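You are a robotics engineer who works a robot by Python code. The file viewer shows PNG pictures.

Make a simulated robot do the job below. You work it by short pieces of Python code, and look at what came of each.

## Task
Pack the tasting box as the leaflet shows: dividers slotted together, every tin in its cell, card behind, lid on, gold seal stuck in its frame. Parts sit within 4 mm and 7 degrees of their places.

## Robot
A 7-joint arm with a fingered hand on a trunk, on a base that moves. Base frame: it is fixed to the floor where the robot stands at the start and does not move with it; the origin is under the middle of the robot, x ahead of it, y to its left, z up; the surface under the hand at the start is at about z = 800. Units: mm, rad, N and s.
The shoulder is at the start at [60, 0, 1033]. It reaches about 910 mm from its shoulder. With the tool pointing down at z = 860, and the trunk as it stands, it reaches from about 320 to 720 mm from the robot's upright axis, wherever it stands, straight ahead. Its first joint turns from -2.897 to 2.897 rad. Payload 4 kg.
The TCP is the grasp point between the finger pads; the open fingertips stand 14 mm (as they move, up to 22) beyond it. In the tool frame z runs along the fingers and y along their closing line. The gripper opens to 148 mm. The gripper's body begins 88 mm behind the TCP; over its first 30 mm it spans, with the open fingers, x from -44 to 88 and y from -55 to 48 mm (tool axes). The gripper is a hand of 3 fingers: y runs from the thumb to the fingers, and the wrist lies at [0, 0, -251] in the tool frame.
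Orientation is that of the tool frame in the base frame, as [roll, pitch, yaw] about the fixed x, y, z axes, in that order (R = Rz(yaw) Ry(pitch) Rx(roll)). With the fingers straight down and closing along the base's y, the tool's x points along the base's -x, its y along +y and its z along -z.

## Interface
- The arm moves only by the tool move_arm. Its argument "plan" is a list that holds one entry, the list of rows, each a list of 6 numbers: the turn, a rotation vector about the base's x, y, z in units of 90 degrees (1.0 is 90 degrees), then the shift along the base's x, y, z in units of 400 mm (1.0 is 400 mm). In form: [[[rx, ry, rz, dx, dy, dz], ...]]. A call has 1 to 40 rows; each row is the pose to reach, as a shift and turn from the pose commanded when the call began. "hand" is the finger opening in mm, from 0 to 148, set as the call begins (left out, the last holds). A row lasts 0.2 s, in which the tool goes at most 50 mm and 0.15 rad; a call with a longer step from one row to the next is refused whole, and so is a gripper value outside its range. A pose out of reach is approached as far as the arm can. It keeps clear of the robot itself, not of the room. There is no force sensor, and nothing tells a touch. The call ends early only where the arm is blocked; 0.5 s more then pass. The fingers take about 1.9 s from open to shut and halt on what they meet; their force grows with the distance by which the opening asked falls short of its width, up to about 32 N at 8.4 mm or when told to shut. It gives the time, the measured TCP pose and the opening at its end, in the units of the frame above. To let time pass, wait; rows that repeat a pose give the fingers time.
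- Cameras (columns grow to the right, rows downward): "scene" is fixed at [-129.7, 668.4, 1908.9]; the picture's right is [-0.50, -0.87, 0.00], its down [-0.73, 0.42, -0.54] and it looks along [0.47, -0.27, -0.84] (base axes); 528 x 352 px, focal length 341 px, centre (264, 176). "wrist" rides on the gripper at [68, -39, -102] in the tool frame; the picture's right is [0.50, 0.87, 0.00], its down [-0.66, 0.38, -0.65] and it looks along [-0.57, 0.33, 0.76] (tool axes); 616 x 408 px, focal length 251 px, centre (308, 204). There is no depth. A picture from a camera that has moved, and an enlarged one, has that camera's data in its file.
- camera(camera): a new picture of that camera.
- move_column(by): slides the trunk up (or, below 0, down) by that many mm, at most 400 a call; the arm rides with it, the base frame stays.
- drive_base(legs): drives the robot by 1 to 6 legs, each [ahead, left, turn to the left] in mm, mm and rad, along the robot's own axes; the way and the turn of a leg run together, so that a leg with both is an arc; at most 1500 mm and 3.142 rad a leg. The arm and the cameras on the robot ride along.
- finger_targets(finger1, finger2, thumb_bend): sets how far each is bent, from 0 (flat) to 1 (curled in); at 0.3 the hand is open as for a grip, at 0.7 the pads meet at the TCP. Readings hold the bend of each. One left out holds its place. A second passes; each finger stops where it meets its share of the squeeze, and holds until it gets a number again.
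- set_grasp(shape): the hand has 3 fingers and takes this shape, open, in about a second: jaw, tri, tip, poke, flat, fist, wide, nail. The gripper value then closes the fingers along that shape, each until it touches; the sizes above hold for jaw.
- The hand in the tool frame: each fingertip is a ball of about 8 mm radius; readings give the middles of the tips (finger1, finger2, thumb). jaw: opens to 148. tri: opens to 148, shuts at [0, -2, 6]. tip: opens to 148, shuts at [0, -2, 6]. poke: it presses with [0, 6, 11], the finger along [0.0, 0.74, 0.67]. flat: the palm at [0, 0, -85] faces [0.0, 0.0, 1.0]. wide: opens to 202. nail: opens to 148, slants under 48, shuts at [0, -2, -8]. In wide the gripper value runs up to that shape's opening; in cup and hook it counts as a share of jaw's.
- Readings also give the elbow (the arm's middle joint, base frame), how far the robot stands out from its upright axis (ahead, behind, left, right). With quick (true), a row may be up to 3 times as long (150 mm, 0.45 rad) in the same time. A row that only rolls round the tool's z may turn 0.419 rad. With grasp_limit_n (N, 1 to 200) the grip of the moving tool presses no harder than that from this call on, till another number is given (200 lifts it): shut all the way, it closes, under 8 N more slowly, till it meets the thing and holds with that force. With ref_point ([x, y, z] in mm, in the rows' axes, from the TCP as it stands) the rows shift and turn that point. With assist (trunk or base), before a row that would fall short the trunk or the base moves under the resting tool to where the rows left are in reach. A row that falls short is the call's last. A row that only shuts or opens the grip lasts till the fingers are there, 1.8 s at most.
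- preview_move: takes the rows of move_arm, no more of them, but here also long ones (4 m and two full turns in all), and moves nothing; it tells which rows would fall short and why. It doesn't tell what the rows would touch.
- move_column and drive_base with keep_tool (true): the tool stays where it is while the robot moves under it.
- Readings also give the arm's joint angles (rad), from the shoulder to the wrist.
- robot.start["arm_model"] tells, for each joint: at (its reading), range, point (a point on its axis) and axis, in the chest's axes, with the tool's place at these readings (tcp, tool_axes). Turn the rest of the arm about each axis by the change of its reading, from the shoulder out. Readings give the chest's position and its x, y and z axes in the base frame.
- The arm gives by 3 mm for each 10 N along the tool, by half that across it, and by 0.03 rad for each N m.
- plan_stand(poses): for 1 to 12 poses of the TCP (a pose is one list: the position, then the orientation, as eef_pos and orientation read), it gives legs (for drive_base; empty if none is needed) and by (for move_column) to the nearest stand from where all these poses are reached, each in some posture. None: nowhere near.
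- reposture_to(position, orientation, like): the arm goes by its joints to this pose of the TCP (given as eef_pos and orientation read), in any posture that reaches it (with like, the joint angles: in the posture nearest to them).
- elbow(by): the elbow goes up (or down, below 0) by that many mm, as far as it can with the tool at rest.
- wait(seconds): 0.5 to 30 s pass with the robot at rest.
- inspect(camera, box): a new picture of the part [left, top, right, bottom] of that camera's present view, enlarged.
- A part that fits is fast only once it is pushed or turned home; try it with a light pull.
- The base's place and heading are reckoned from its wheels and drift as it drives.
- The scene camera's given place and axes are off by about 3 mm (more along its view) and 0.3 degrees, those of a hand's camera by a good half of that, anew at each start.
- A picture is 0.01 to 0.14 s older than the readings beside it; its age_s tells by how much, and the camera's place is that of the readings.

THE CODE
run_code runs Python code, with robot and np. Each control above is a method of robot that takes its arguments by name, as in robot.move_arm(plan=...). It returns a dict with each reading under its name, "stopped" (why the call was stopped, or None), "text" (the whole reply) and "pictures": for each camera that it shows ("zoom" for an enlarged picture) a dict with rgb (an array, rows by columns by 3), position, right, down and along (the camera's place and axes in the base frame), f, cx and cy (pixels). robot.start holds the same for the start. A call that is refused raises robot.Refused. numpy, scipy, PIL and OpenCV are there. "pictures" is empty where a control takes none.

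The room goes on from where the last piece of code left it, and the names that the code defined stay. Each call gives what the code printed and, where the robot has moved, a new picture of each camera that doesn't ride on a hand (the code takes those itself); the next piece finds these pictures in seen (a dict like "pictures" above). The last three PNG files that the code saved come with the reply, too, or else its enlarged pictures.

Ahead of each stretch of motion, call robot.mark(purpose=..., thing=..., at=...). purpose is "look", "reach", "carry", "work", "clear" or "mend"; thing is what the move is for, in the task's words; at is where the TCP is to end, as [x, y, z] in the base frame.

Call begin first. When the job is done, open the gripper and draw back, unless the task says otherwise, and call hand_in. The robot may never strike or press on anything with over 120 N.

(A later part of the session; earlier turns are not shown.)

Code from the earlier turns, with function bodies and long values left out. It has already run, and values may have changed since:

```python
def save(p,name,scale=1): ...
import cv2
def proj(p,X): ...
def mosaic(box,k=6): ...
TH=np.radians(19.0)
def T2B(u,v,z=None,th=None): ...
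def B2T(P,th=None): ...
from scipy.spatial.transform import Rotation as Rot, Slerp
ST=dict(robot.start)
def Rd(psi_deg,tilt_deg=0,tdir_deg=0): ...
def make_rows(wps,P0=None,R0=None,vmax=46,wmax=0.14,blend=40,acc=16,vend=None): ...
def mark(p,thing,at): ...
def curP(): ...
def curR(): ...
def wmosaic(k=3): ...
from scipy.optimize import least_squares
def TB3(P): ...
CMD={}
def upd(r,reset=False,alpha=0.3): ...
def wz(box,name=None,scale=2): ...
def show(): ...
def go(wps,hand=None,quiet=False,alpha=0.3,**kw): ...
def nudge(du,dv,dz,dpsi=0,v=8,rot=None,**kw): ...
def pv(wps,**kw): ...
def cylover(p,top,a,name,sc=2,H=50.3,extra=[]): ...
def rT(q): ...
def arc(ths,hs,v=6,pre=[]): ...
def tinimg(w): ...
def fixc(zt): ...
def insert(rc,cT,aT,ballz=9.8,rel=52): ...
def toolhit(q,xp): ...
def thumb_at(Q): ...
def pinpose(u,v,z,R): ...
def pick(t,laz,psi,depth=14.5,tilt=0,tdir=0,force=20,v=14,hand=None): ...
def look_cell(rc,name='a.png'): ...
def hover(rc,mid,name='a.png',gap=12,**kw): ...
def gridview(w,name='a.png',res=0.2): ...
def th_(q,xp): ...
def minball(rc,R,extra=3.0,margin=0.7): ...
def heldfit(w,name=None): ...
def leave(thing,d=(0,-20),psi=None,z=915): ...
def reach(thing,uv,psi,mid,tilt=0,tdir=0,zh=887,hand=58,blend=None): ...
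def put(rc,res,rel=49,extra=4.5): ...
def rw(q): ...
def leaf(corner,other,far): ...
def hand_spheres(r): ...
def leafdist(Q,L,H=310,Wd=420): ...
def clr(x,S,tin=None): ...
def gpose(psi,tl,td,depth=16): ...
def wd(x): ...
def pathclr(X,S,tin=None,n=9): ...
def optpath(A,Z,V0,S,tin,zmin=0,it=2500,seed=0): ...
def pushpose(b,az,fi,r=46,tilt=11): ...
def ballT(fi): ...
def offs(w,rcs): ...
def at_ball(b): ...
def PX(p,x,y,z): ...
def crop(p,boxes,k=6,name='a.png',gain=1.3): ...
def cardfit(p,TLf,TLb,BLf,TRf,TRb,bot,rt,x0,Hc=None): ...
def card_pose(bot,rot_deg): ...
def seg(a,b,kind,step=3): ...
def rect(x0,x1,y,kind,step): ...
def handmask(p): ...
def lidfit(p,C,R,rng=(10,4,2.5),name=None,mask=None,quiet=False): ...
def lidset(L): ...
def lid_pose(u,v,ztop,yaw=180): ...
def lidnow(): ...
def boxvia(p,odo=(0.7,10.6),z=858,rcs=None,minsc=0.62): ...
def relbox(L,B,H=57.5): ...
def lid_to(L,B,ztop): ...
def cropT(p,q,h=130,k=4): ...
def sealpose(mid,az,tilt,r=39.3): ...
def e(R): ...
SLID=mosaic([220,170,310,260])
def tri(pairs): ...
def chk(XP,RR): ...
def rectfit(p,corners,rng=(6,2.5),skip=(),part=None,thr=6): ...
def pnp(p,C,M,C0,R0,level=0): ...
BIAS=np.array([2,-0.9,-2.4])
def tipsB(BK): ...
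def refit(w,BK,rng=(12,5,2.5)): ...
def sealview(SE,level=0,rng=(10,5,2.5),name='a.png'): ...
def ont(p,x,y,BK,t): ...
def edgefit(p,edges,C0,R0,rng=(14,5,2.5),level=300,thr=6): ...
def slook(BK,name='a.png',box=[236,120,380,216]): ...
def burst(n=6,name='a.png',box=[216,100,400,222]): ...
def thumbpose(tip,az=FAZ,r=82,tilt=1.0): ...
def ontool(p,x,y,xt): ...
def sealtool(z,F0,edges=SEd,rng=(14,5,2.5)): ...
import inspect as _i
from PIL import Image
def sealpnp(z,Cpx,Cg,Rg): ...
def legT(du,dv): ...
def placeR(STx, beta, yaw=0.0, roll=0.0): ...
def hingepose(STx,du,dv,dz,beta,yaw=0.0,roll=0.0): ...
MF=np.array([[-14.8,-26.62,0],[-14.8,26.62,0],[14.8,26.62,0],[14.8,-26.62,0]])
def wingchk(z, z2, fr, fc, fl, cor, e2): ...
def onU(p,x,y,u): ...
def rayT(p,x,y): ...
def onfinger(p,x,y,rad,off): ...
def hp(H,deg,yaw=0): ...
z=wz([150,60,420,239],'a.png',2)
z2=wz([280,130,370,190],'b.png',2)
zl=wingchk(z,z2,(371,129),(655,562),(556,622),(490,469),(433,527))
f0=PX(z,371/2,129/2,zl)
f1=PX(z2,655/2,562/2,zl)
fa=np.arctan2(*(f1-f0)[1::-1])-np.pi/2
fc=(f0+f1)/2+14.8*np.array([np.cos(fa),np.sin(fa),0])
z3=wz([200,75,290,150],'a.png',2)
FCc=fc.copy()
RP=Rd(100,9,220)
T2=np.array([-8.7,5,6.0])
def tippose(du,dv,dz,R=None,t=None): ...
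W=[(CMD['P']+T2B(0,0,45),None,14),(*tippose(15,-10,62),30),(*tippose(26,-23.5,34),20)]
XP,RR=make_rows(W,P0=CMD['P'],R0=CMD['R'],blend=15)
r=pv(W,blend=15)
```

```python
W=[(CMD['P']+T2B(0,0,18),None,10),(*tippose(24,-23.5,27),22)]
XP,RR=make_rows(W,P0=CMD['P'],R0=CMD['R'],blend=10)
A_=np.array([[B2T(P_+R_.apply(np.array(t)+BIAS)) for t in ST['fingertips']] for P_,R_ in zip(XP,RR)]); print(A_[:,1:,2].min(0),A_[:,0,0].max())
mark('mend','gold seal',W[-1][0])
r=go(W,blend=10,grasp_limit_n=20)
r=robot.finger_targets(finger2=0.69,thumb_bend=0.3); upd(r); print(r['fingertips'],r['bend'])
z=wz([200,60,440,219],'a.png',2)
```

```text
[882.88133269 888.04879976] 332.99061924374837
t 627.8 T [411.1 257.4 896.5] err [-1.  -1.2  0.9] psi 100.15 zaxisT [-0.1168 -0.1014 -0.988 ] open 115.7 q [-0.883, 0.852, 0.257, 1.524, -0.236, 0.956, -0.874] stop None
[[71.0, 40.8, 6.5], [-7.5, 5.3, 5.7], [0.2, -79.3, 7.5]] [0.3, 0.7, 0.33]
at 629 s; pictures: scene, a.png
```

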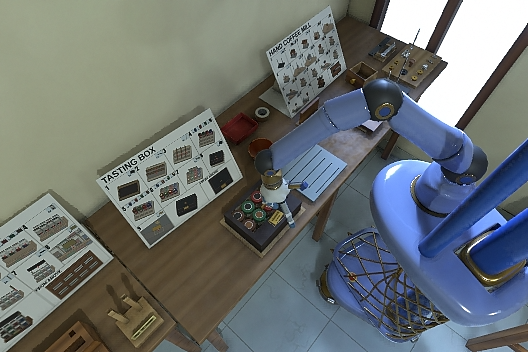

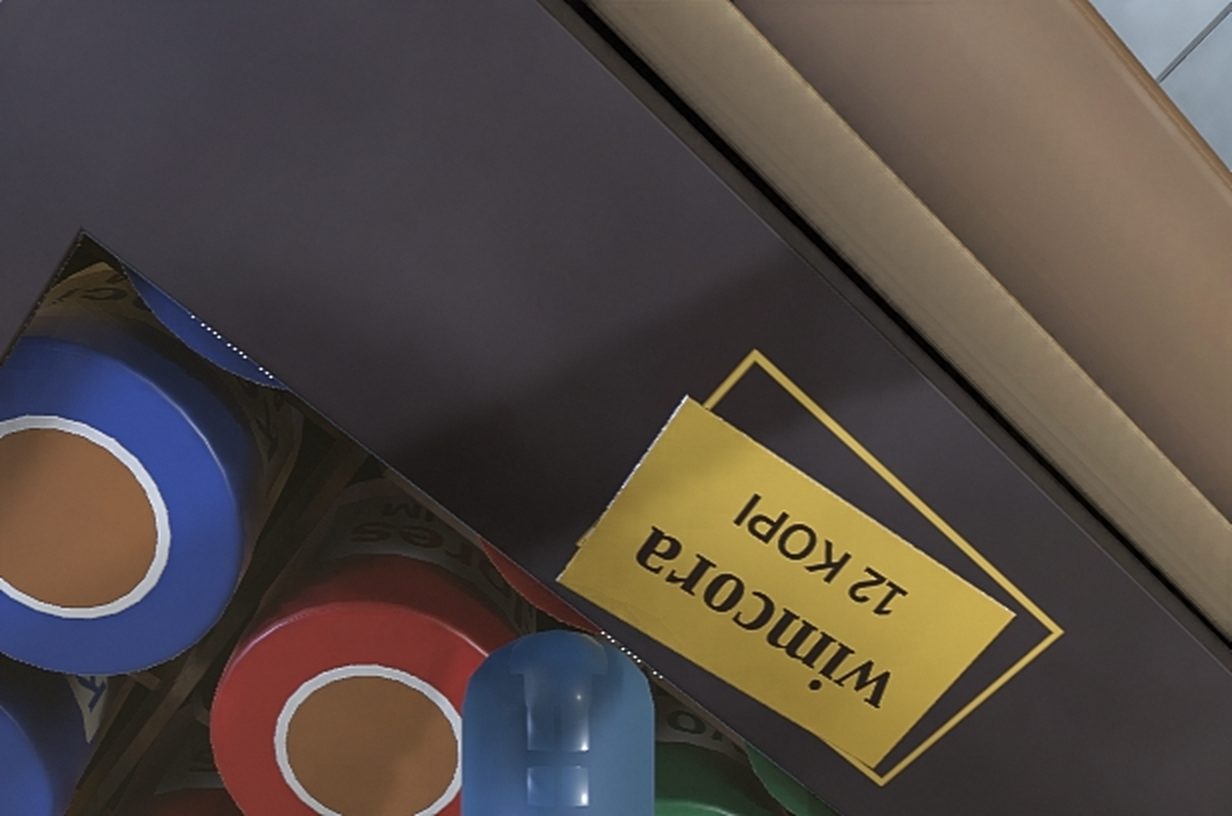

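```python
def sealerr(z,F0,S0,name=None,rng=(6,3,2),mask=None):
    """frame from its gold lines (level), seal from its edges on that plane; gives the seal's error in the frame"""
    rgb=np.asarray(z['rgb']).astype(np.float32); im=cv2.GaussianBlur(rgb,(0,0),0.7); gold=(im[...,0]+im[...,1])/2-im[...,2]
    def W(x,Q): c,s=np.cos(x[3]),np.sin(x[3]); return TB3(np.c_[x[0]+c*Q[:,0]-s*Q[:,1],x[1]+s*Q[:,0]+c*Q[:,1],x[2]+0*Q[:,0]])
    def pts(a,b): E_=np.array(seg((-a,-b+2),(-a,b-2),0,1.)+seg((a,-b+2),(a,b-2),0,1.)+seg((-a+2,-b),(a-2,-b),0,1.)+seg((-a+2,b),(a-2,b),0,1.)); return E_[:,:2],E_[:,2:4]
    out=[]; vis=rgb.astype(np.uint8).copy(); pxmm=np.linalg.norm(np.diff(proj(z,W(F0,np.array([[0,0],[0,1.]]))),axis=0))
    for kind,(a,b),x in ((0,(14.8,26.62),np.array(F0,float)),(1,(13.5,25),np.array(S0,float))):
        M,D=pts(a,b)
        if kind: x[2]=out[0][2]+0.5
        for rg in rng:
            U=proj(z,W(x,M)); T=proj(z,W(x,M+D))-U; T/=np.linalg.norm(T,axis=1)[:,None]; N=np.c_[T[:,1],-T[:,0]]; N*=np.sign(((U-U.mean(0))*N).sum(1))[:,None]; s=np.arange(-rg,rg+.01,0.1)
            sm=lambda o:(lambda Q:cv2.remap(gold,Q[...,0],Q[...,1],cv2.INTER_LINEAR))((U[:,None]+(s[None,:,None]+o)*N[:,None]-0.5).astype(np.float32))
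            w=1.0*pxmm
            G=(sm(0)+0.7*(sm(.25*w)+sm(-.25*w)))/2.4-np.maximum(sm(w),sm(-w)) if kind==0 else np.minimum(sm(-1.2),sm(-1.5*w))*0.5+sm(-1.2)*0.5-sm(1.2)
            j=G.argmax(1); ok=(G.max(1)>20)&(j>0)&(j<len(s)-1); E=(U+s[j][:,None]*N)[ok]
            def f(y):
                y=y.copy()
                if kind: y[2]=x[2]
                U=proj(z,W(y,M[ok])); return ((U-E)*N[ok]).sum(1)
            r=least_squares(f,x,loss='cauchy',f_scale=0.5,x_scale=[1,1,1,.01]); x=np.r_[r.x[:2],x[2] if kind else r.x[2],r.x[3]]
        for q,e in zip(E,r.fun): cv2.circle(vis,tuple((q-0.5).round().astype(int)),1,((0,255,0) if kind==0 else (0,128,255)) if abs(e)<1 else (255,0,0),-1)
        out.append(x); print('frame' if kind==0 else 'seal ',x[:3].round(2),'az %.2f'%np.degrees(x[3]),'n',ok.sum(),'res %.2f'%np.median(abs(r.fun)))
    d=out[1]-out[0]; print('ERROR du %.2f dv %.2f  |%.2f| mm, %.2f deg'%(d[0],d[1],np.hypot(*d[:2]),np.degrees(d[3])))
    if name: Image.fromarray(vis).resize((vis.shape[1]*2,vis.shape[0]*2)).save(name)
    return out
Ff=pnp(z,np.array([[756,356],[1057,632],[881,780]])/2,MF[:3],TB3(FCc),Rot.from_rotvec([0,0,TH]),level=500)
F0=np.r_[B2T(Ff[0]),0]; S0=F0+[3.1,-3,0,0.115]
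z2=wz([295,118,420,218])
F0,S0=sealerr(z2,F0,S0,'a.png')
print('tips (camera terms) rel frame',np.array([B2T(z['P']+z['R'].apply(t+BIAS))-F0[:3] for t in ST['fingertips']]).round(1))
```

```text
at [394.47 287.12 864.54] normal [ 0. -0.] az -0.43 res 0.31
frame [394.25 286.54 865.89] az -0.40 n 80 res 0.01
seal  [397.84 283.8  866.39] az 6.84 n 131 res 0.18
ERROR du 3.58 dv -2.74  |4.51| mm, 7.24 deg
tips (camera terms) rel frame [[ -62.2   -2.1   32.9]
 [  20.9  -24.    26.2]
 [  28.  -108.4   32.3]]
at 629 s; pictures: a.png
```

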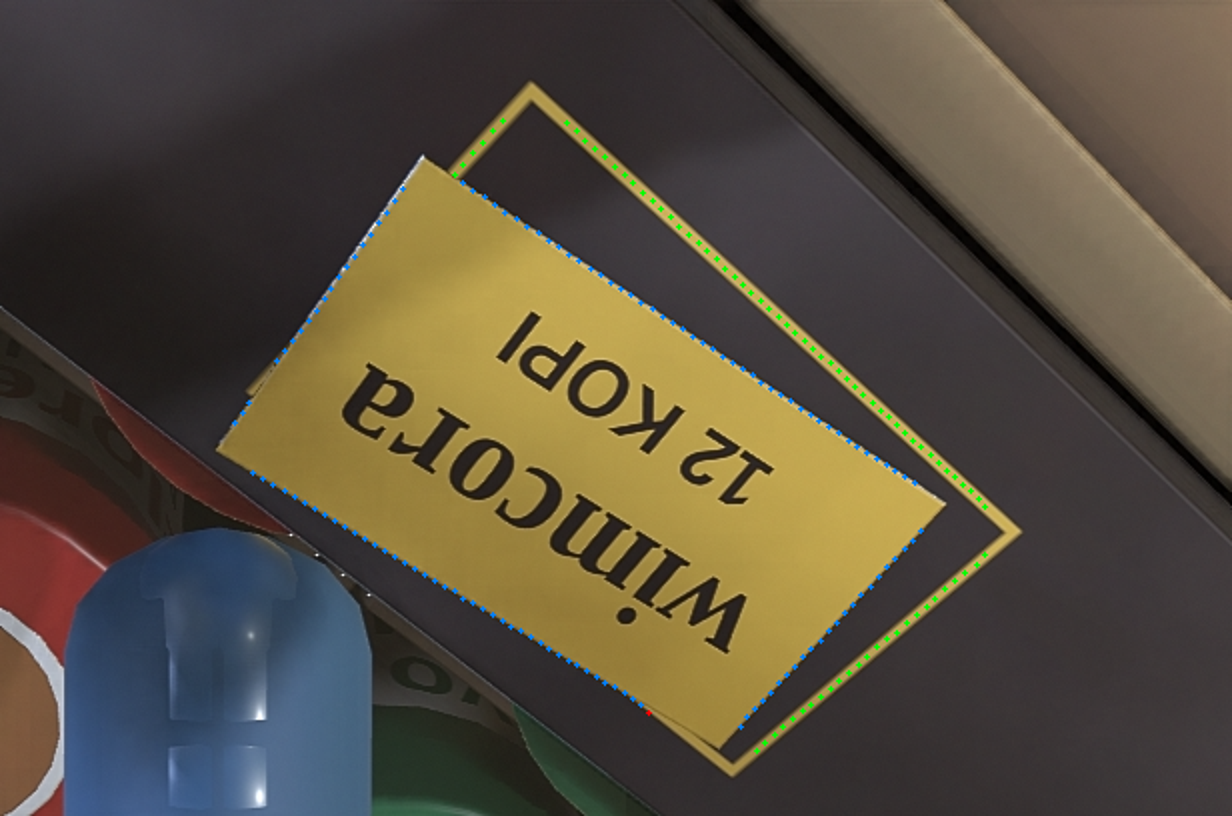

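```python
FCc=np.r_[F0[:2],865.3]; T2=np.array(ST['fingertips'][1]); RP=CMD['R']
tip=B2T(curP()+curR().apply(T2+BIAS))-FCc; print(tip.round(1))
P,R=tippose(24.6,-23.0,8.5); P=P+(CMD['P']-curP())
mark('mend','gold seal',P)
r=go([(P+np.array([0,0,6.]),R,8),(P,R,2)],blend=3,alpha=0); print(r['fingertips'])
z=wz([270,130,420,229],'a.png',2)
print('tip rel frame',(B2T(z['P']+z['R'].apply(np.array(ST['fingertips'][1])+BIAS))-FCc).round(1))
```

```text
[ 20.9 -24.   26.8]
t 630.6 T [414.8 258.6 878.1] err [-0.4 -0.4  0.4] psi 100.21 zaxisT [-0.116  -0.1021 -0.988 ] open 130.3 q [-0.887, 0.894, 0.25, 1.503, -0.244, 0.934, -0.873] stop None
[[71.0, 40.8, 6.5], [-8.0, 4.0, 5.0], [-0.2, -85.8, 4.9]]
tip rel frame [ 25.6 -24.2   9.2]
at 631 s; pictures: scene, a.png
```

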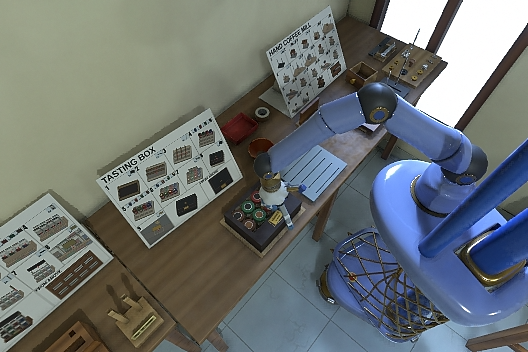

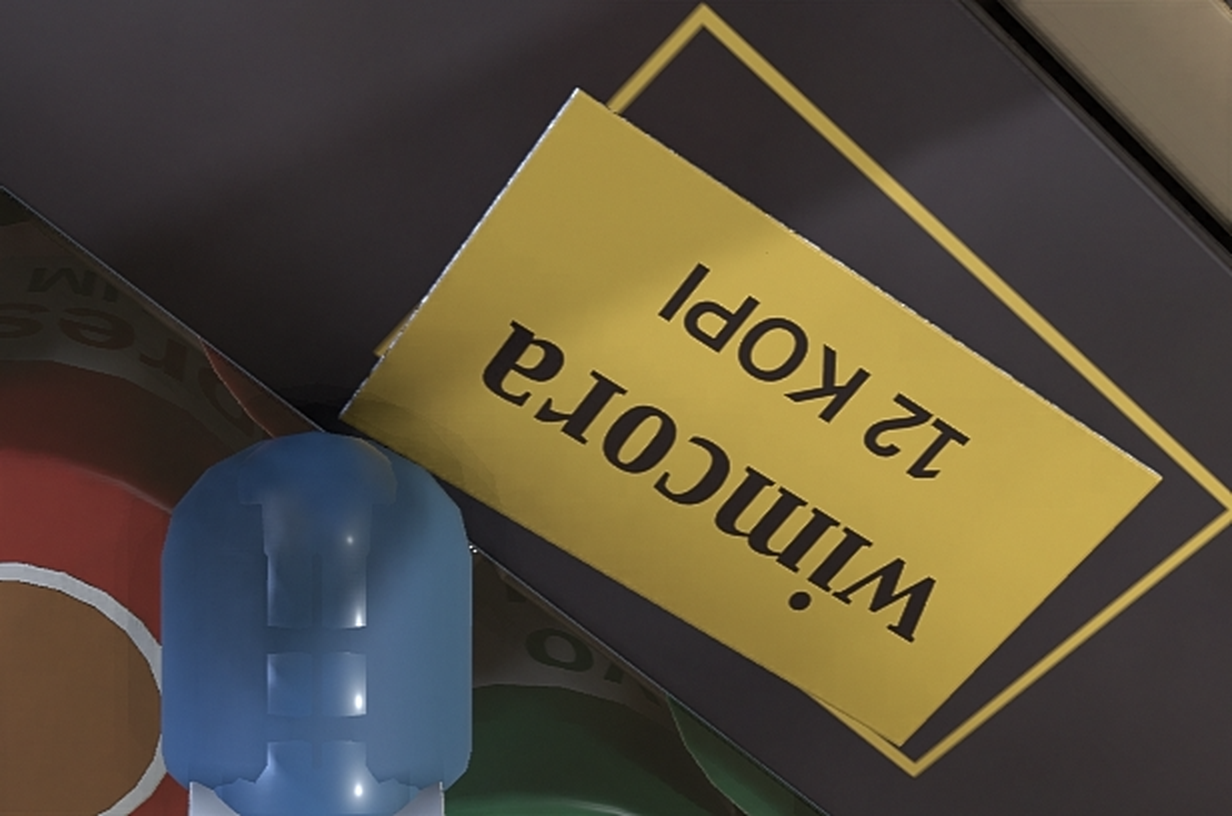

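```python
Pa=CMD['P'].copy()
mark('mend','gold seal',Pa+T2B(-5,1.4,-1.2))
r=go([(Pa+T2B(-0.5,0.2,-1.2),None,1.2),(Pa+T2B(-5,1.4,-1.2),None,1.5)],blend=0.5,alpha=0); print(r['fingertips'])
z=wz([260,125,420,231]); F0,S0=sealerr(z,F0,S0,'a.png')
print('tip rel frame',(B2T(z['P']+z['R'].apply(np.array(ST['fingertips'][1])+BIAS))-F0[:3]).round(1))
```

```text
t 632.1 T [412.7 260.8 878.5] err [3.8 0.8 2.6] psi 100.09 zaxisT [-0.1124 -0.102  -0.9884] open 130.3 q [-0.894, 0.892, 0.25, 1.508, -0.246, 0.929, -0.864] stop None
[[71.0, 40.8, 6.5], [-7.9, 4.8, 4.7], [-0.2, -85.8, 4.9]]
numpy/_core/fromnumeric.py:3860: RuntimeWarning: Mean of empty slice.
  return _methods._mean(a, axis=axis, dtype=dtype,
numpy/_core/_methods.py:144: RuntimeWarning: invalid value encountered in scalar divide
  ret = ret.dtype.type(ret / rcount)
frame [ 94.58 288.65 865.95] az -0.35 n 0 res nan
seal  [396.79 284.25 866.45] az 6.84 n 129 res 0.40
ERROR du 302.21 dv -4.40  |302.25| mm, 7.18 deg
tip rel frame [323.  -23.3   9.2]
at 632 s; pictures: scene, a.png
```

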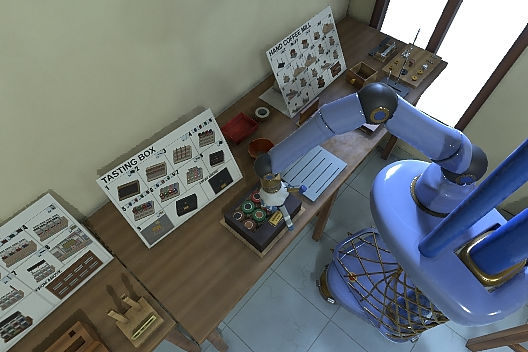

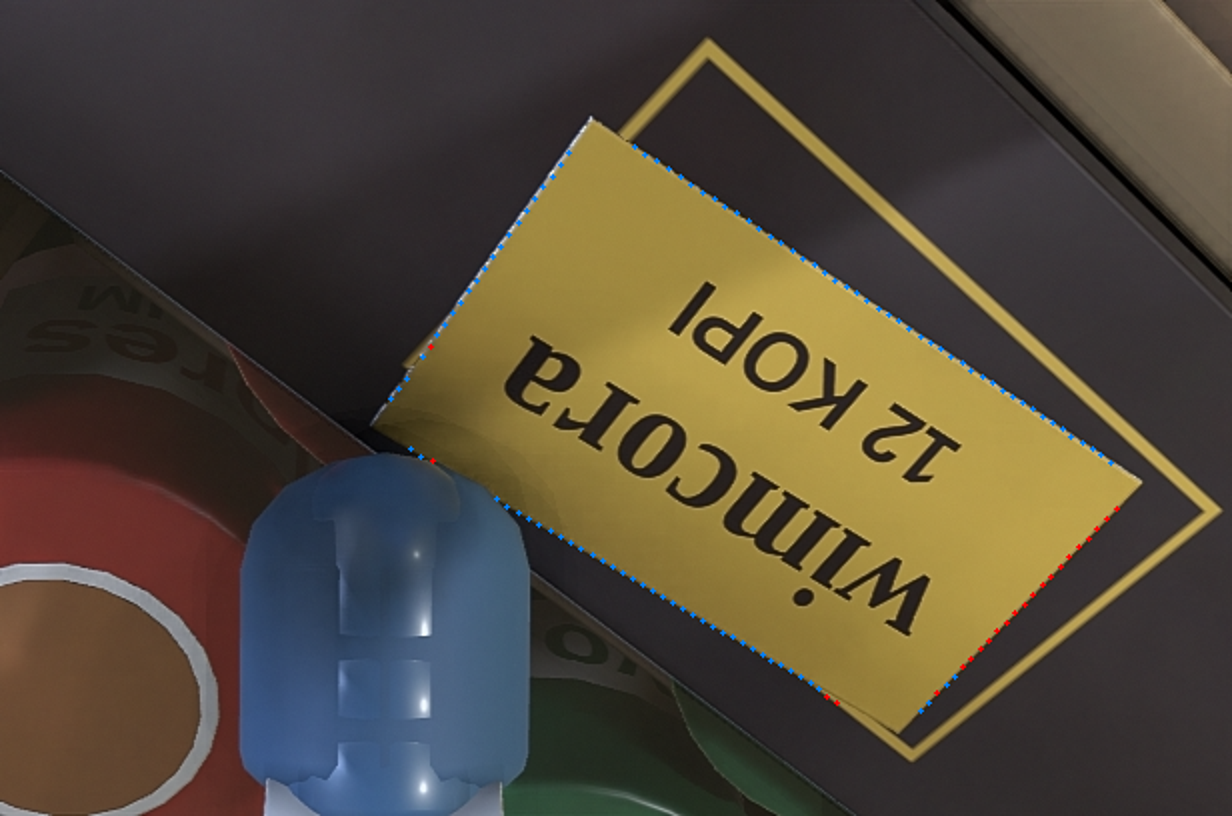

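```python
F0=np.array([394.25,286.54,865.89,np.radians(-0.4)])
Pb=Pa+T2B(-1.5,0.5,3.5)
Pc=Pa+T2B(5-25.2,-33.5+24.2,3.5)
mark('mend','gold seal',Pc)
r=go([(Pb,None,4),(Pc,None,9)],blend=1,alpha=0.3); print(r['fingertips'])
z=wz([270,140,440,253]); save(z,'a.png',2)
pC=wmosaic(); mask=np.zeros(pC['rgb'].shape[:2],np.uint8)
Image.fromarray(cv2.resize(np.asarray(pC['rgb']).astype(np.uint8),(1232,816),interpolation=cv2.INTER_AREA)).save('b.png')
print('tip rel frame',(B2T(z['P']+z['R'].apply(np.array(ST['fingertips'][1])+BIAS))-FCc).round(1))
```

```text
OFF TARGET time: 633.4
eef_pos: [297.0, 368.5, 885.2]
orientation: [-3.067, -0.119, -2.643]
opening: 130.3
shape: fingers
bend: [0.3, 0.61, 0.31]
fingertips: [[71.0, 40.8, 6.5], [-20.3, 8.3, 9.1], [-0.2, -85.8, 4.9]]
joint angles: [-0.888, 0.834, 0.253, 1.604, -0.244, 0.878, -0.85]
elbow: [226.8, 173.0, 1348.6]
joints allow a turn about the tool's z of: [4.712, -2.618]
trunk travel left (down, up): [-584.0, 6.0]
robot x, y, heading: [-2.6, -42.2, -0.023]
stands out: [357.0, 318.0, 502.0, 317.0]
chest position: [-4.6, -40.3, 1149.2]
chest axes: [[0.9997, -0.0228, -0.0003], [0.0228, 0.9997, -0.0006], [0.0003, 0.0006, 1.0]]
t 633.4 T [398.1 251.7 884.1] err [4.1 2.7 3.5] psi 100.03 zaxisT [-0.1056 -0.0927 -0.9901] open 130.3 q [-0.888, 0.834, 0.253, 1.604, -0.244, 0.878, -0.85] stop None
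[[71.0, 40.8, 6.5], [-20.3, 8.3, 9.1], [-0.2, -85.8, 4.9]]
tip rel frame [ 19.8 -25.2   9.5]
at 633 s; pictures: scene, a.png, b.png
```

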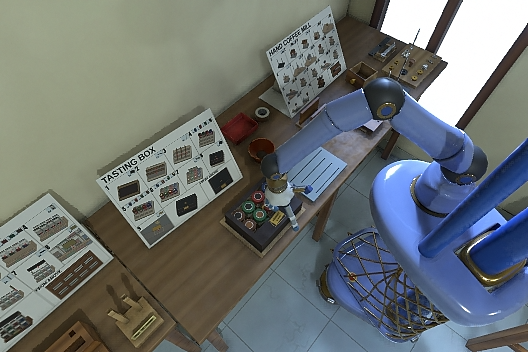

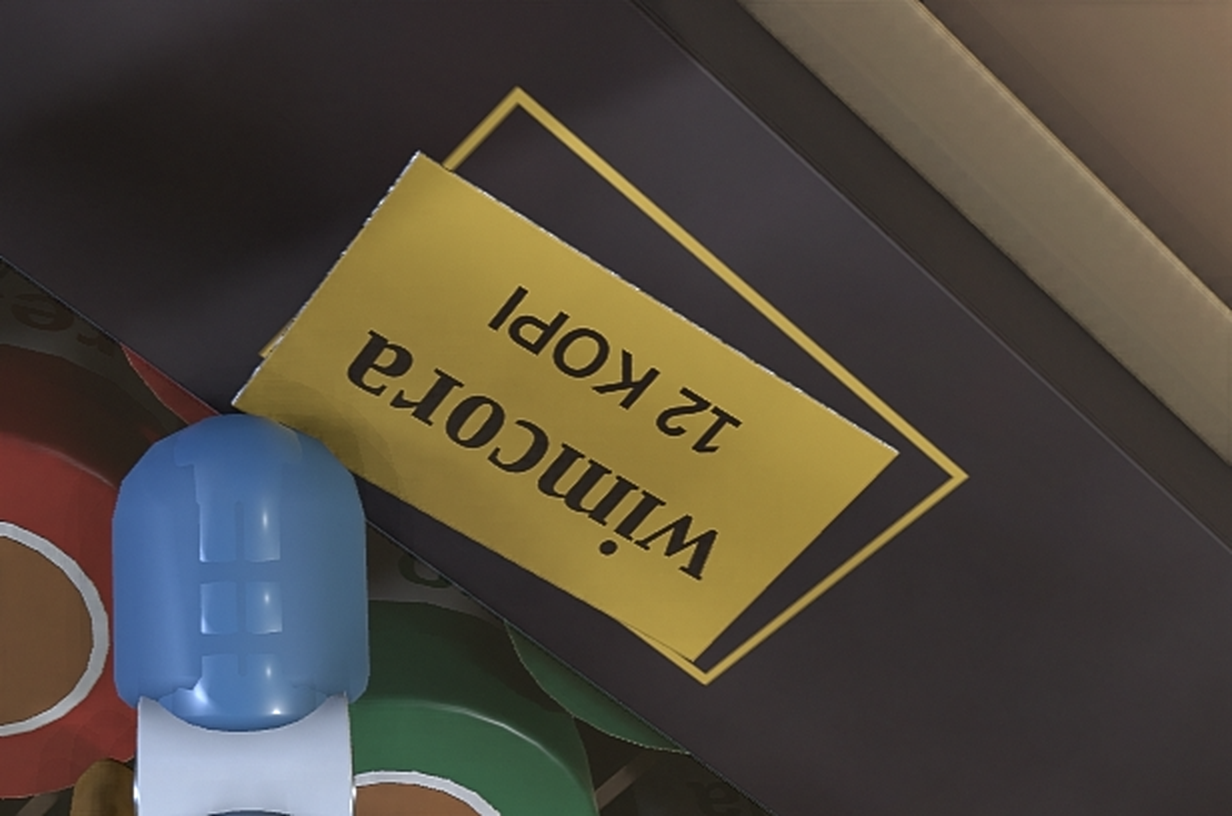

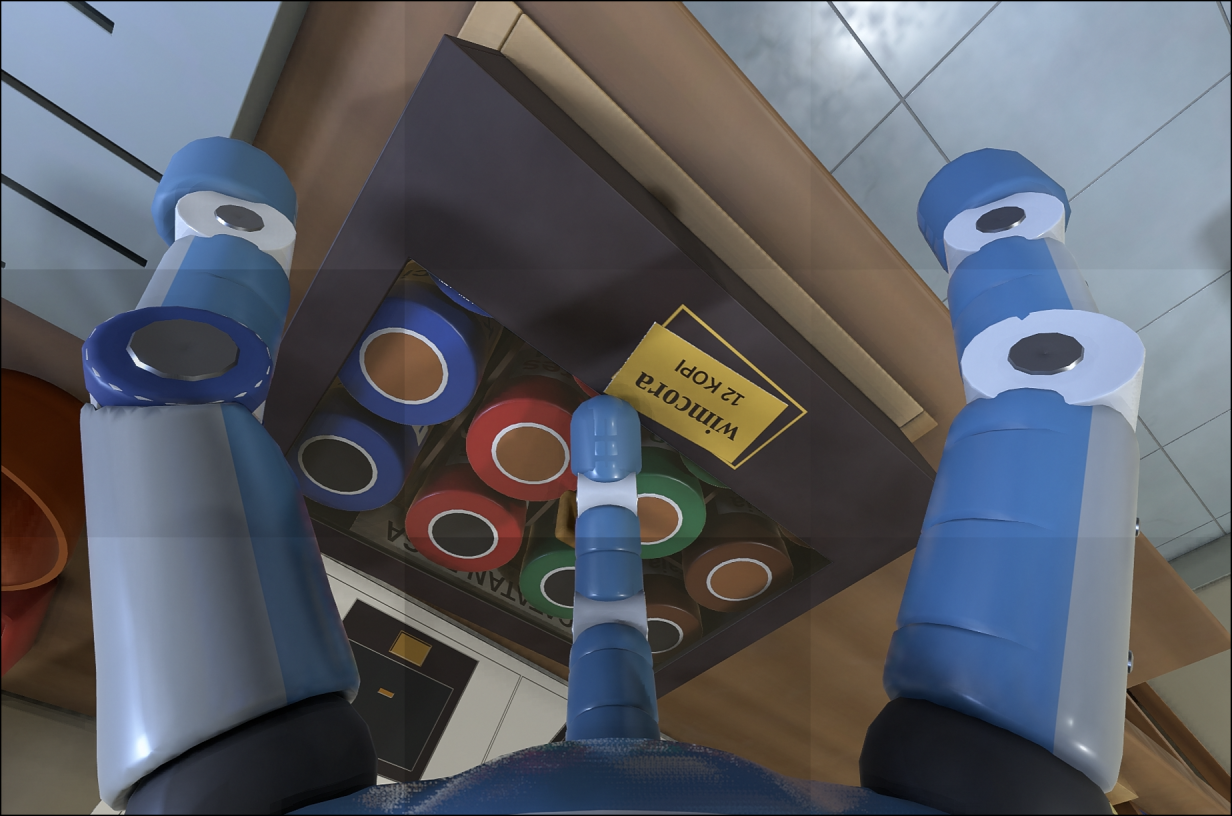

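```python
Pm=curP().copy()
mark('mend','gold seal',Pm+T2B(10,5,14))
r=go([(CMD['P']+T2B(12,6,6),None,6),(CMD['P']+T2B(12,6,18),None,6)],blend=3,alpha=0.3); print(r['fingertips'],r['bend'])
z=wz([280,110,430,209]); 
print('tip rel frame',(B2T(z['P']+z['R'].apply(np.array(ST['fingertips'][1])+BIAS))-FCc).round(1))
S0=F0+[3.58,-2.74,0,np.radians(7.24)]
try: F1,S1=sealerr(z,F0,S0,'a.png',rng=(7,3,2))
except Exception as e: print(e); save(z,'a.png',2)
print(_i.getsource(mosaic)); print(type(SLID), SLID['rgb'].shape if isinstance(SLID,dict) else None)
```

```text
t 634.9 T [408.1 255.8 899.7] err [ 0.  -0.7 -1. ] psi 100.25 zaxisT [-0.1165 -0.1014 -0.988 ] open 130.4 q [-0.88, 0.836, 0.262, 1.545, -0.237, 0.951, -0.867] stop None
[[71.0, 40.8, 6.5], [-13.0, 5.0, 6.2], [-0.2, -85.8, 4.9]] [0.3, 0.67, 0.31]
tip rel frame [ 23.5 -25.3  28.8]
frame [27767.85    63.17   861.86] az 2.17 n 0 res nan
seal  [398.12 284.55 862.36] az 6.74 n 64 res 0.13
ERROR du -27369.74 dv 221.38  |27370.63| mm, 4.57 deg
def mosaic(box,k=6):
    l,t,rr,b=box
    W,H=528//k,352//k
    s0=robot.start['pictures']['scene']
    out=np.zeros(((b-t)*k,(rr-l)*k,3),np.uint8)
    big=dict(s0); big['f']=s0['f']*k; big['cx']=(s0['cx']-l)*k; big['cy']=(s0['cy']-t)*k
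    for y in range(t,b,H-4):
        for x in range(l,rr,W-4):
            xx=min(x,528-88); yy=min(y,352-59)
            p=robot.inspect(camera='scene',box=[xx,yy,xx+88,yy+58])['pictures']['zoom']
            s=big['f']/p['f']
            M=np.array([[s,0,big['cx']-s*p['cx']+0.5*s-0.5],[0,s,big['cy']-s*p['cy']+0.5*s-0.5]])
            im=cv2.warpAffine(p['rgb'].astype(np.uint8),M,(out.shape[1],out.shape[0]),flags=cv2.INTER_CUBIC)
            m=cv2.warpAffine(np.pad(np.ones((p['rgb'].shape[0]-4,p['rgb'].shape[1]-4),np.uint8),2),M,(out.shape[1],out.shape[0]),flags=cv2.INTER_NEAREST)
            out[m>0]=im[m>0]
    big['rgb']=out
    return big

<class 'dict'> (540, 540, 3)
at 635 s; pictures: scene, a.png
```

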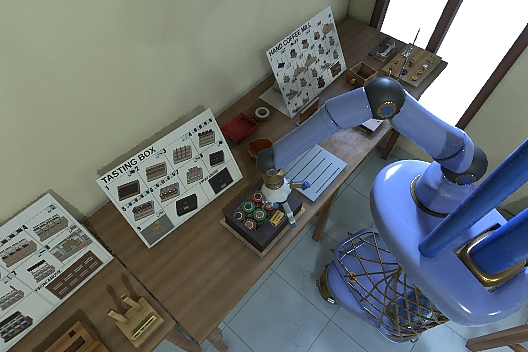

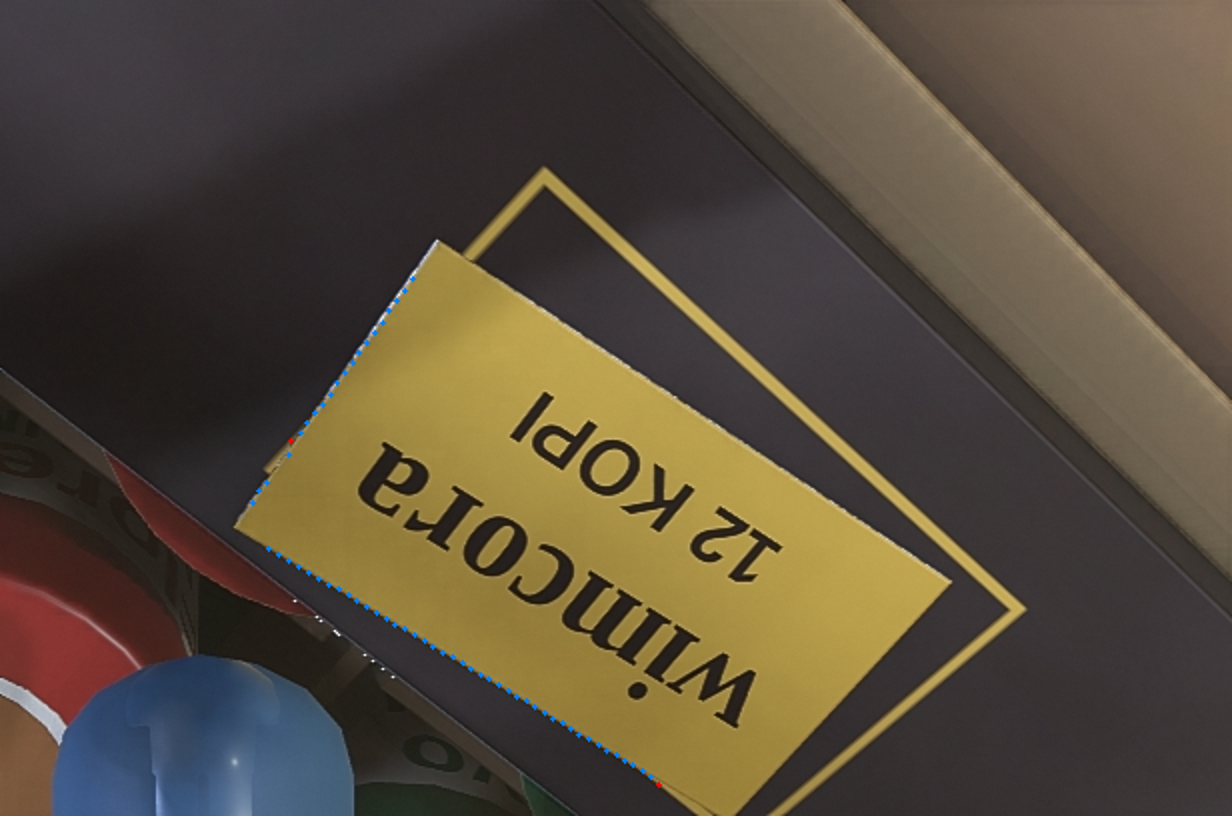

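```python
l=int(round(264-SLID['cx']/6)); t=int(round(176-SLID['cy']/6)); print(l,t)
SN=mosaic([l,t,l+90,t+90])
Image.fromarray(np.clip(np.hstack([SLID['rgb'],SN['rgb']])*1.4,0,255).astype(np.uint8)).save('b.png')
for p_ in (SLID,SN): lidfit(p_,TB3(np.array([451.4,273.2,865.])),Rot.from_rotvec([0,0,TH+np.pi]),rng=(7,3,2))
z=wz([275,115,435,221])
Ff=pnp(z,proj(z,TB3(np.array([[379.5,260,865.5]]))).round(),MF[:1],TB3(FCc),Rot.from_rotvec([0,0,TH]),level=500) if False else None
F1,S1=sealerr(z,F0+[-2.2,0,0,0],S0+[-2.2,0,0,0],'a.png',rng=(9,3,2))
```

```text
220 170
lid top [451.19 272.82 864.58] normal(deg u,v) [ 0.12 -0.31] yaw 179.89 n 334 inl 334 res 0.2
lid top [449.36 270.37 863.96] normal(deg u,v) [-0.07 -0.13] yaw 179.96 n 286 inl 263 res 0.18
frame [393.02 285.98 866.1 ] az -0.50 n 80 res 0.02
seal  [396.59 283.26 866.6 ] az 6.74 n 132 res 0.12
ERROR du 3.57 dv -2.72  |4.49| mm, 7.24 deg
at 635 s; pictures: b.png, a.png
```

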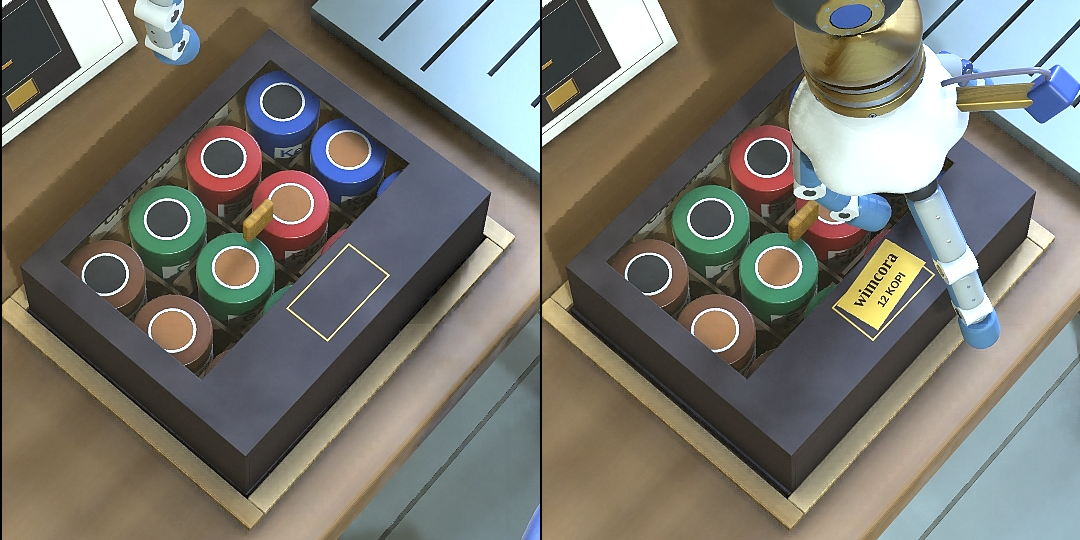

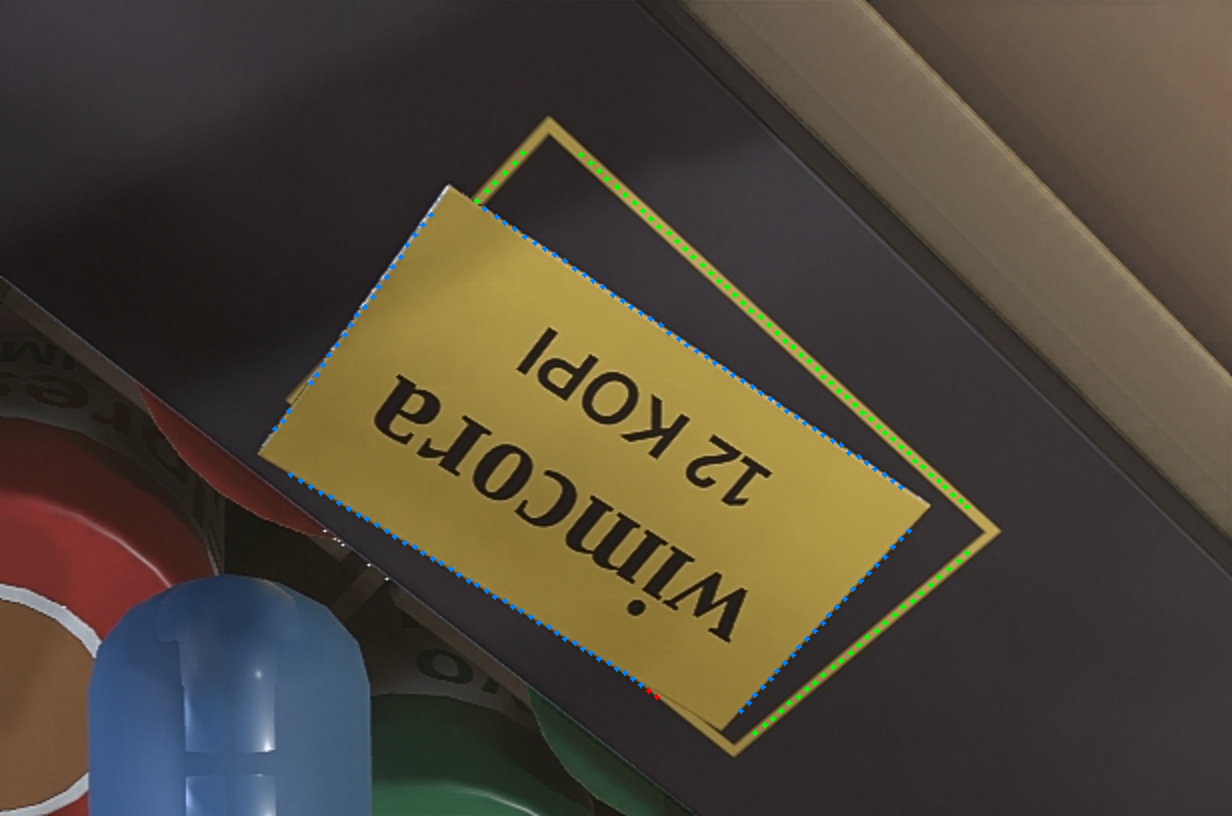

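```python
F0,S0=F1,S1; FCc=np.r_[F0[:2],865.3]
P,R=tippose(8,-33,15,t=np.array(ST['fingertips'][1]))
mark('mend','gold seal',P)
r=go([(P+np.array([0,0,7.]),R,10),(P,R,5)],blend=6); print(r['fingertips'],r['bend'])
tip=B2T(curP()+curR().apply(np.array(ST['fingertips'][1])+BIAS))-FCc; print(tip.round(1))
d=np.array([8,-33,8.6])-tip
r=nudge(*d,v=2.5,alpha=0); print(r['fingertips'],r['bend'])
z=wz([275,135,435,241]); save(z,'a.png',2)
print('tip rel frame',(B2T(z['P']+z['R'].apply(np.array(ST['fingertips'][1])+BIAS))-FCc).round(1))
```

```text
t 635.9 T [390.6 246.5 885.9] err [-1.1 -1.3  0. ] psi 100.38 zaxisT [-0.1211 -0.1079 -0.9868] open 130.5 q [-0.883, 0.826, 0.258, 1.625, -0.244, 0.892, -0.848] stop None
[[71.0, 40.8, 6.5], [-13.0, 5.0, 6.2], [-0.2, -85.8, 4.9]] [0.3, 0.67, 0.31]
[  7.1 -34.   15. ]
t 637.0 T [392.2 248.2 879.8] err [0.3 0.  0.4] psi 100.32 zaxisT [-0.1205 -0.1066 -0.987 ] open 130.5 q [-0.887, 0.843, 0.257, 1.611, -0.248, 0.885, -0.848] stop None
[[71.0, 40.8, 6.5], [-11.5, 3.7, 4.6], [-0.2, -85.8, 4.9]] [0.3, 0.68, 0.31]
tip rel frame [  7.7 -33.7  10.8]
at 637 s; pictures: scene, a.png
```

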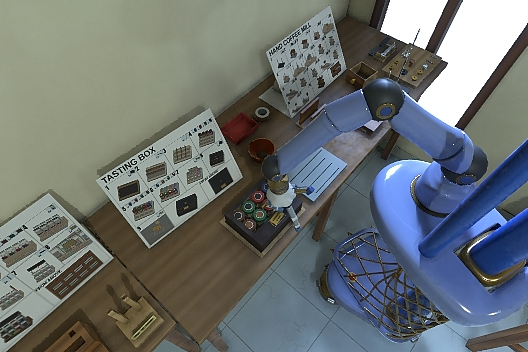

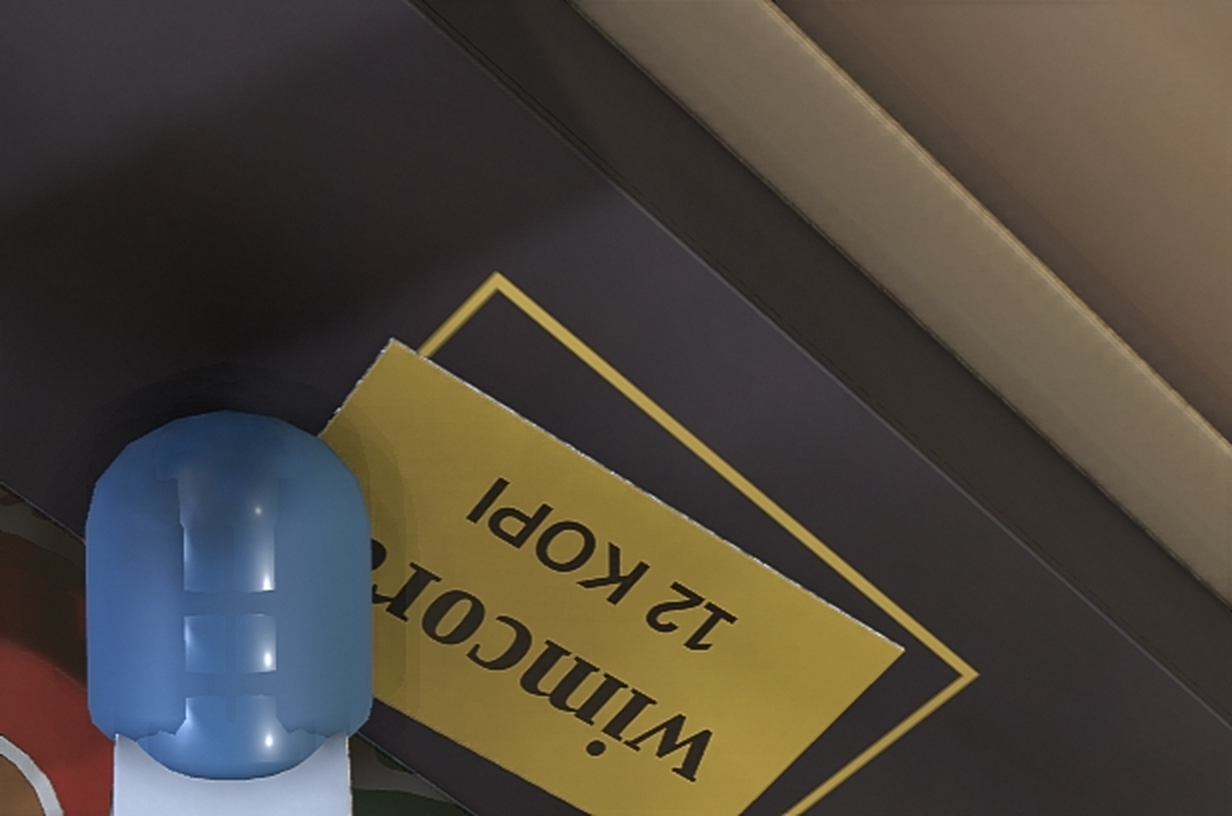

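```python
def fitz(box=[275,135,435,241],name='a.png'):
    global F0,S0
    z=wz(box); best=None
    import io,contextlib
    for du,dv in [(0,0),(1.2,0),(-1.2,0),(0,1.2),(0,-1.2)]:
        o=np.array([du,dv,0,0]); buf=io.StringIO()
        try:
            with contextlib.redirect_stdout(buf), np.errstate(all='ignore'): F,S_=sealerr(z,F0+o,S0+o,name,rng=(8,3,2))
        except Exception as e: continue
        if np.abs(F[:3]-F0[:3]).max()<5 and np.abs(S_[:2]-S0[:2]).max()<6: F0,S0=F,S_; print(buf.getvalue(),end=''); break
    else: print('no fit'); save(z,name,2)
    print('tips rel frame',np.array([B2T(z['P']+z['R'].apply(np.array(t)+BIAS))-F0[:3] for t in ST['fingertips']]).round(1).tolist()); return z
mark('mend','gold seal',CMD['P']+T2B(-3.5,6.5,0))
r=nudge(-3.5,6.5,0,v=1.5,alpha=0); print(r['fingertips'],r['bend'])
z=fitz([285,140,445,246])
```

```text
t 638.3 T [388.2 254.8 878.4] err [-0.5  0.2 -1.5] psi 100.30 zaxisT [-0.1205 -0.1084 -0.9868] open 130.5 q [-0.901, 0.846, 0.258, 1.606, -0.246, 0.888, -0.834] stop None
[[71.0, 40.8, 6.5], [-8.4, 1.7, 3.9], [-0.2, -85.8, 4.9]] [0.3, 0.71, 0.31]
frame [392.78 285.6  865.06] az -0.53 n 79 res 0.00
seal  [396.39 282.83 865.56] az 6.79 n 91 res 0.11
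ERROR du 3.61 dv -2.76  |4.55| mm, 7.32 deg
tips rel frame [[-83.5, -4.2, 15.9], [1.3, -29.1, 10.9], [8.8, -116.4, 18.6]]
at 638 s; pictures: scene, a.png
```

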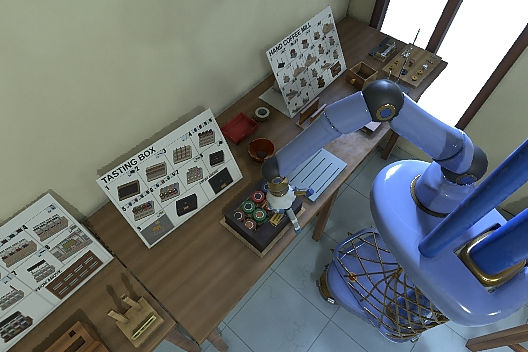

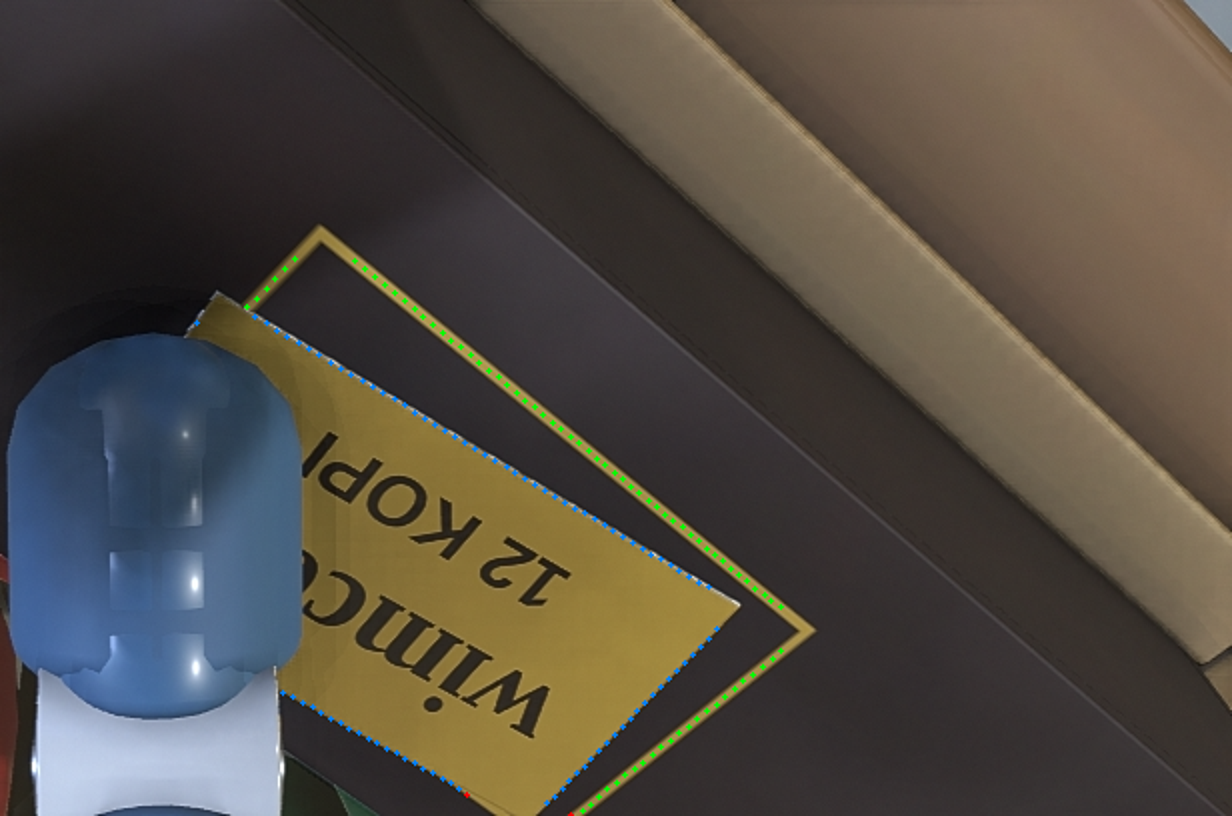

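```python
Pa=CMD['P'].copy()
mark('mend','gold seal',Pa+T2B(4,-4.5,-3))
r=go([(Pa+T2B(4.5,-4.5,0.3),None,3),(Pa+T2B(4.5,-4.5,-3),None,1.5)],blend=0.5,alpha=0); print(r['fingertips'],r['bend'])
z=fitz([280,140,440,246])
```

```text
t 639.7 T [392.2 249.8 876. ] err [-1.2 -0.5 -0.7] psi 100.34 zaxisT [-0.1208 -0.106  -0.987 ] open 130.5 q [-0.89, 0.853, 0.257, 1.604, -0.25, 0.883, -0.845] stop None
[[71.0, 40.8, 6.5], [-8.5, 2.9, 2.7], [-0.2, -85.8, 4.9]] [0.3, 0.71, 0.31]
frame [392.24 285.02 865.79] az -0.53 n 76 res 0.07
seal  [395.82 282.25 866.29] az 6.78 n 100 res 0.18
ERROR du 3.58 dv -2.77  |4.52| mm, 7.31 deg
tips rel frame [[-79.0, -8.7, 12.9], [5.9, -32.2, 8.8], [13.4, -120.7, 15.2]]
at 640 s; pictures: scene, a.png
```

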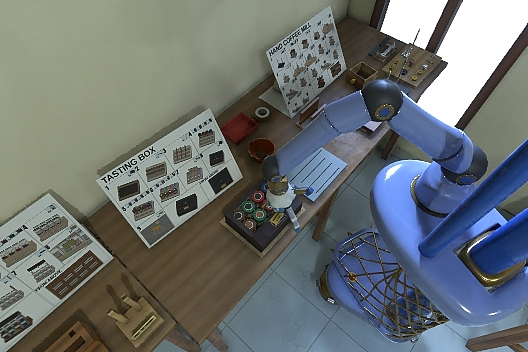

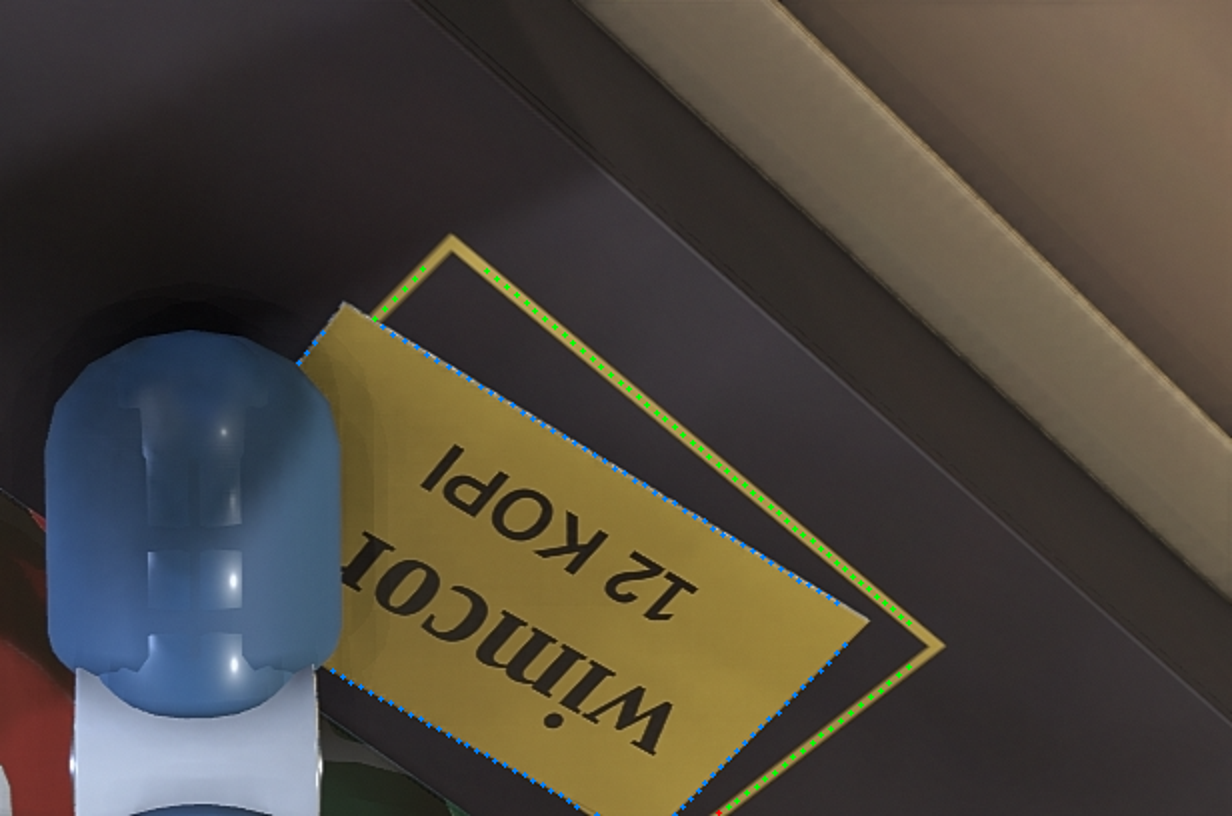

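```python
mark('mend','gold seal',CMD['P']+T2B(-2.5,6.5,-0.8))
r=nudge(-2.5,6.5,-0.8,v=1.3,alpha=0); print(r['fingertips'],r['bend'])
z=fitz([285,140,445,246])
```

```text
t 641.1 T [389.7 255.4 876.1] err [-1.1 -1.8  0.6] psi 100.26 zaxisT [-0.1207 -0.1065 -0.987 ] open 130.5 q [-0.901, 0.859, 0.258, 1.595, -0.25, 0.888, -0.834] stop None
[[71.0, 40.8, 6.5], [-6.2, 1.3, 2.8], [-0.2, -85.8, 4.9]] [0.3, 0.71, 0.31]
frame [392.25 284.99 865.91] az -0.61 n 77 res 0.08
seal  [395.84 282.23 866.41] az 6.68 n 94 res 0.17
ERROR du 3.58 dv -2.77  |4.53| mm, 7.29 deg
tips rel frame [[-81.4, -3.0, 12.8], [1.5, -28.5, 9.2], [10.8, -115.2, 15.3]]
at 641 s; pictures: scene, a.png
```

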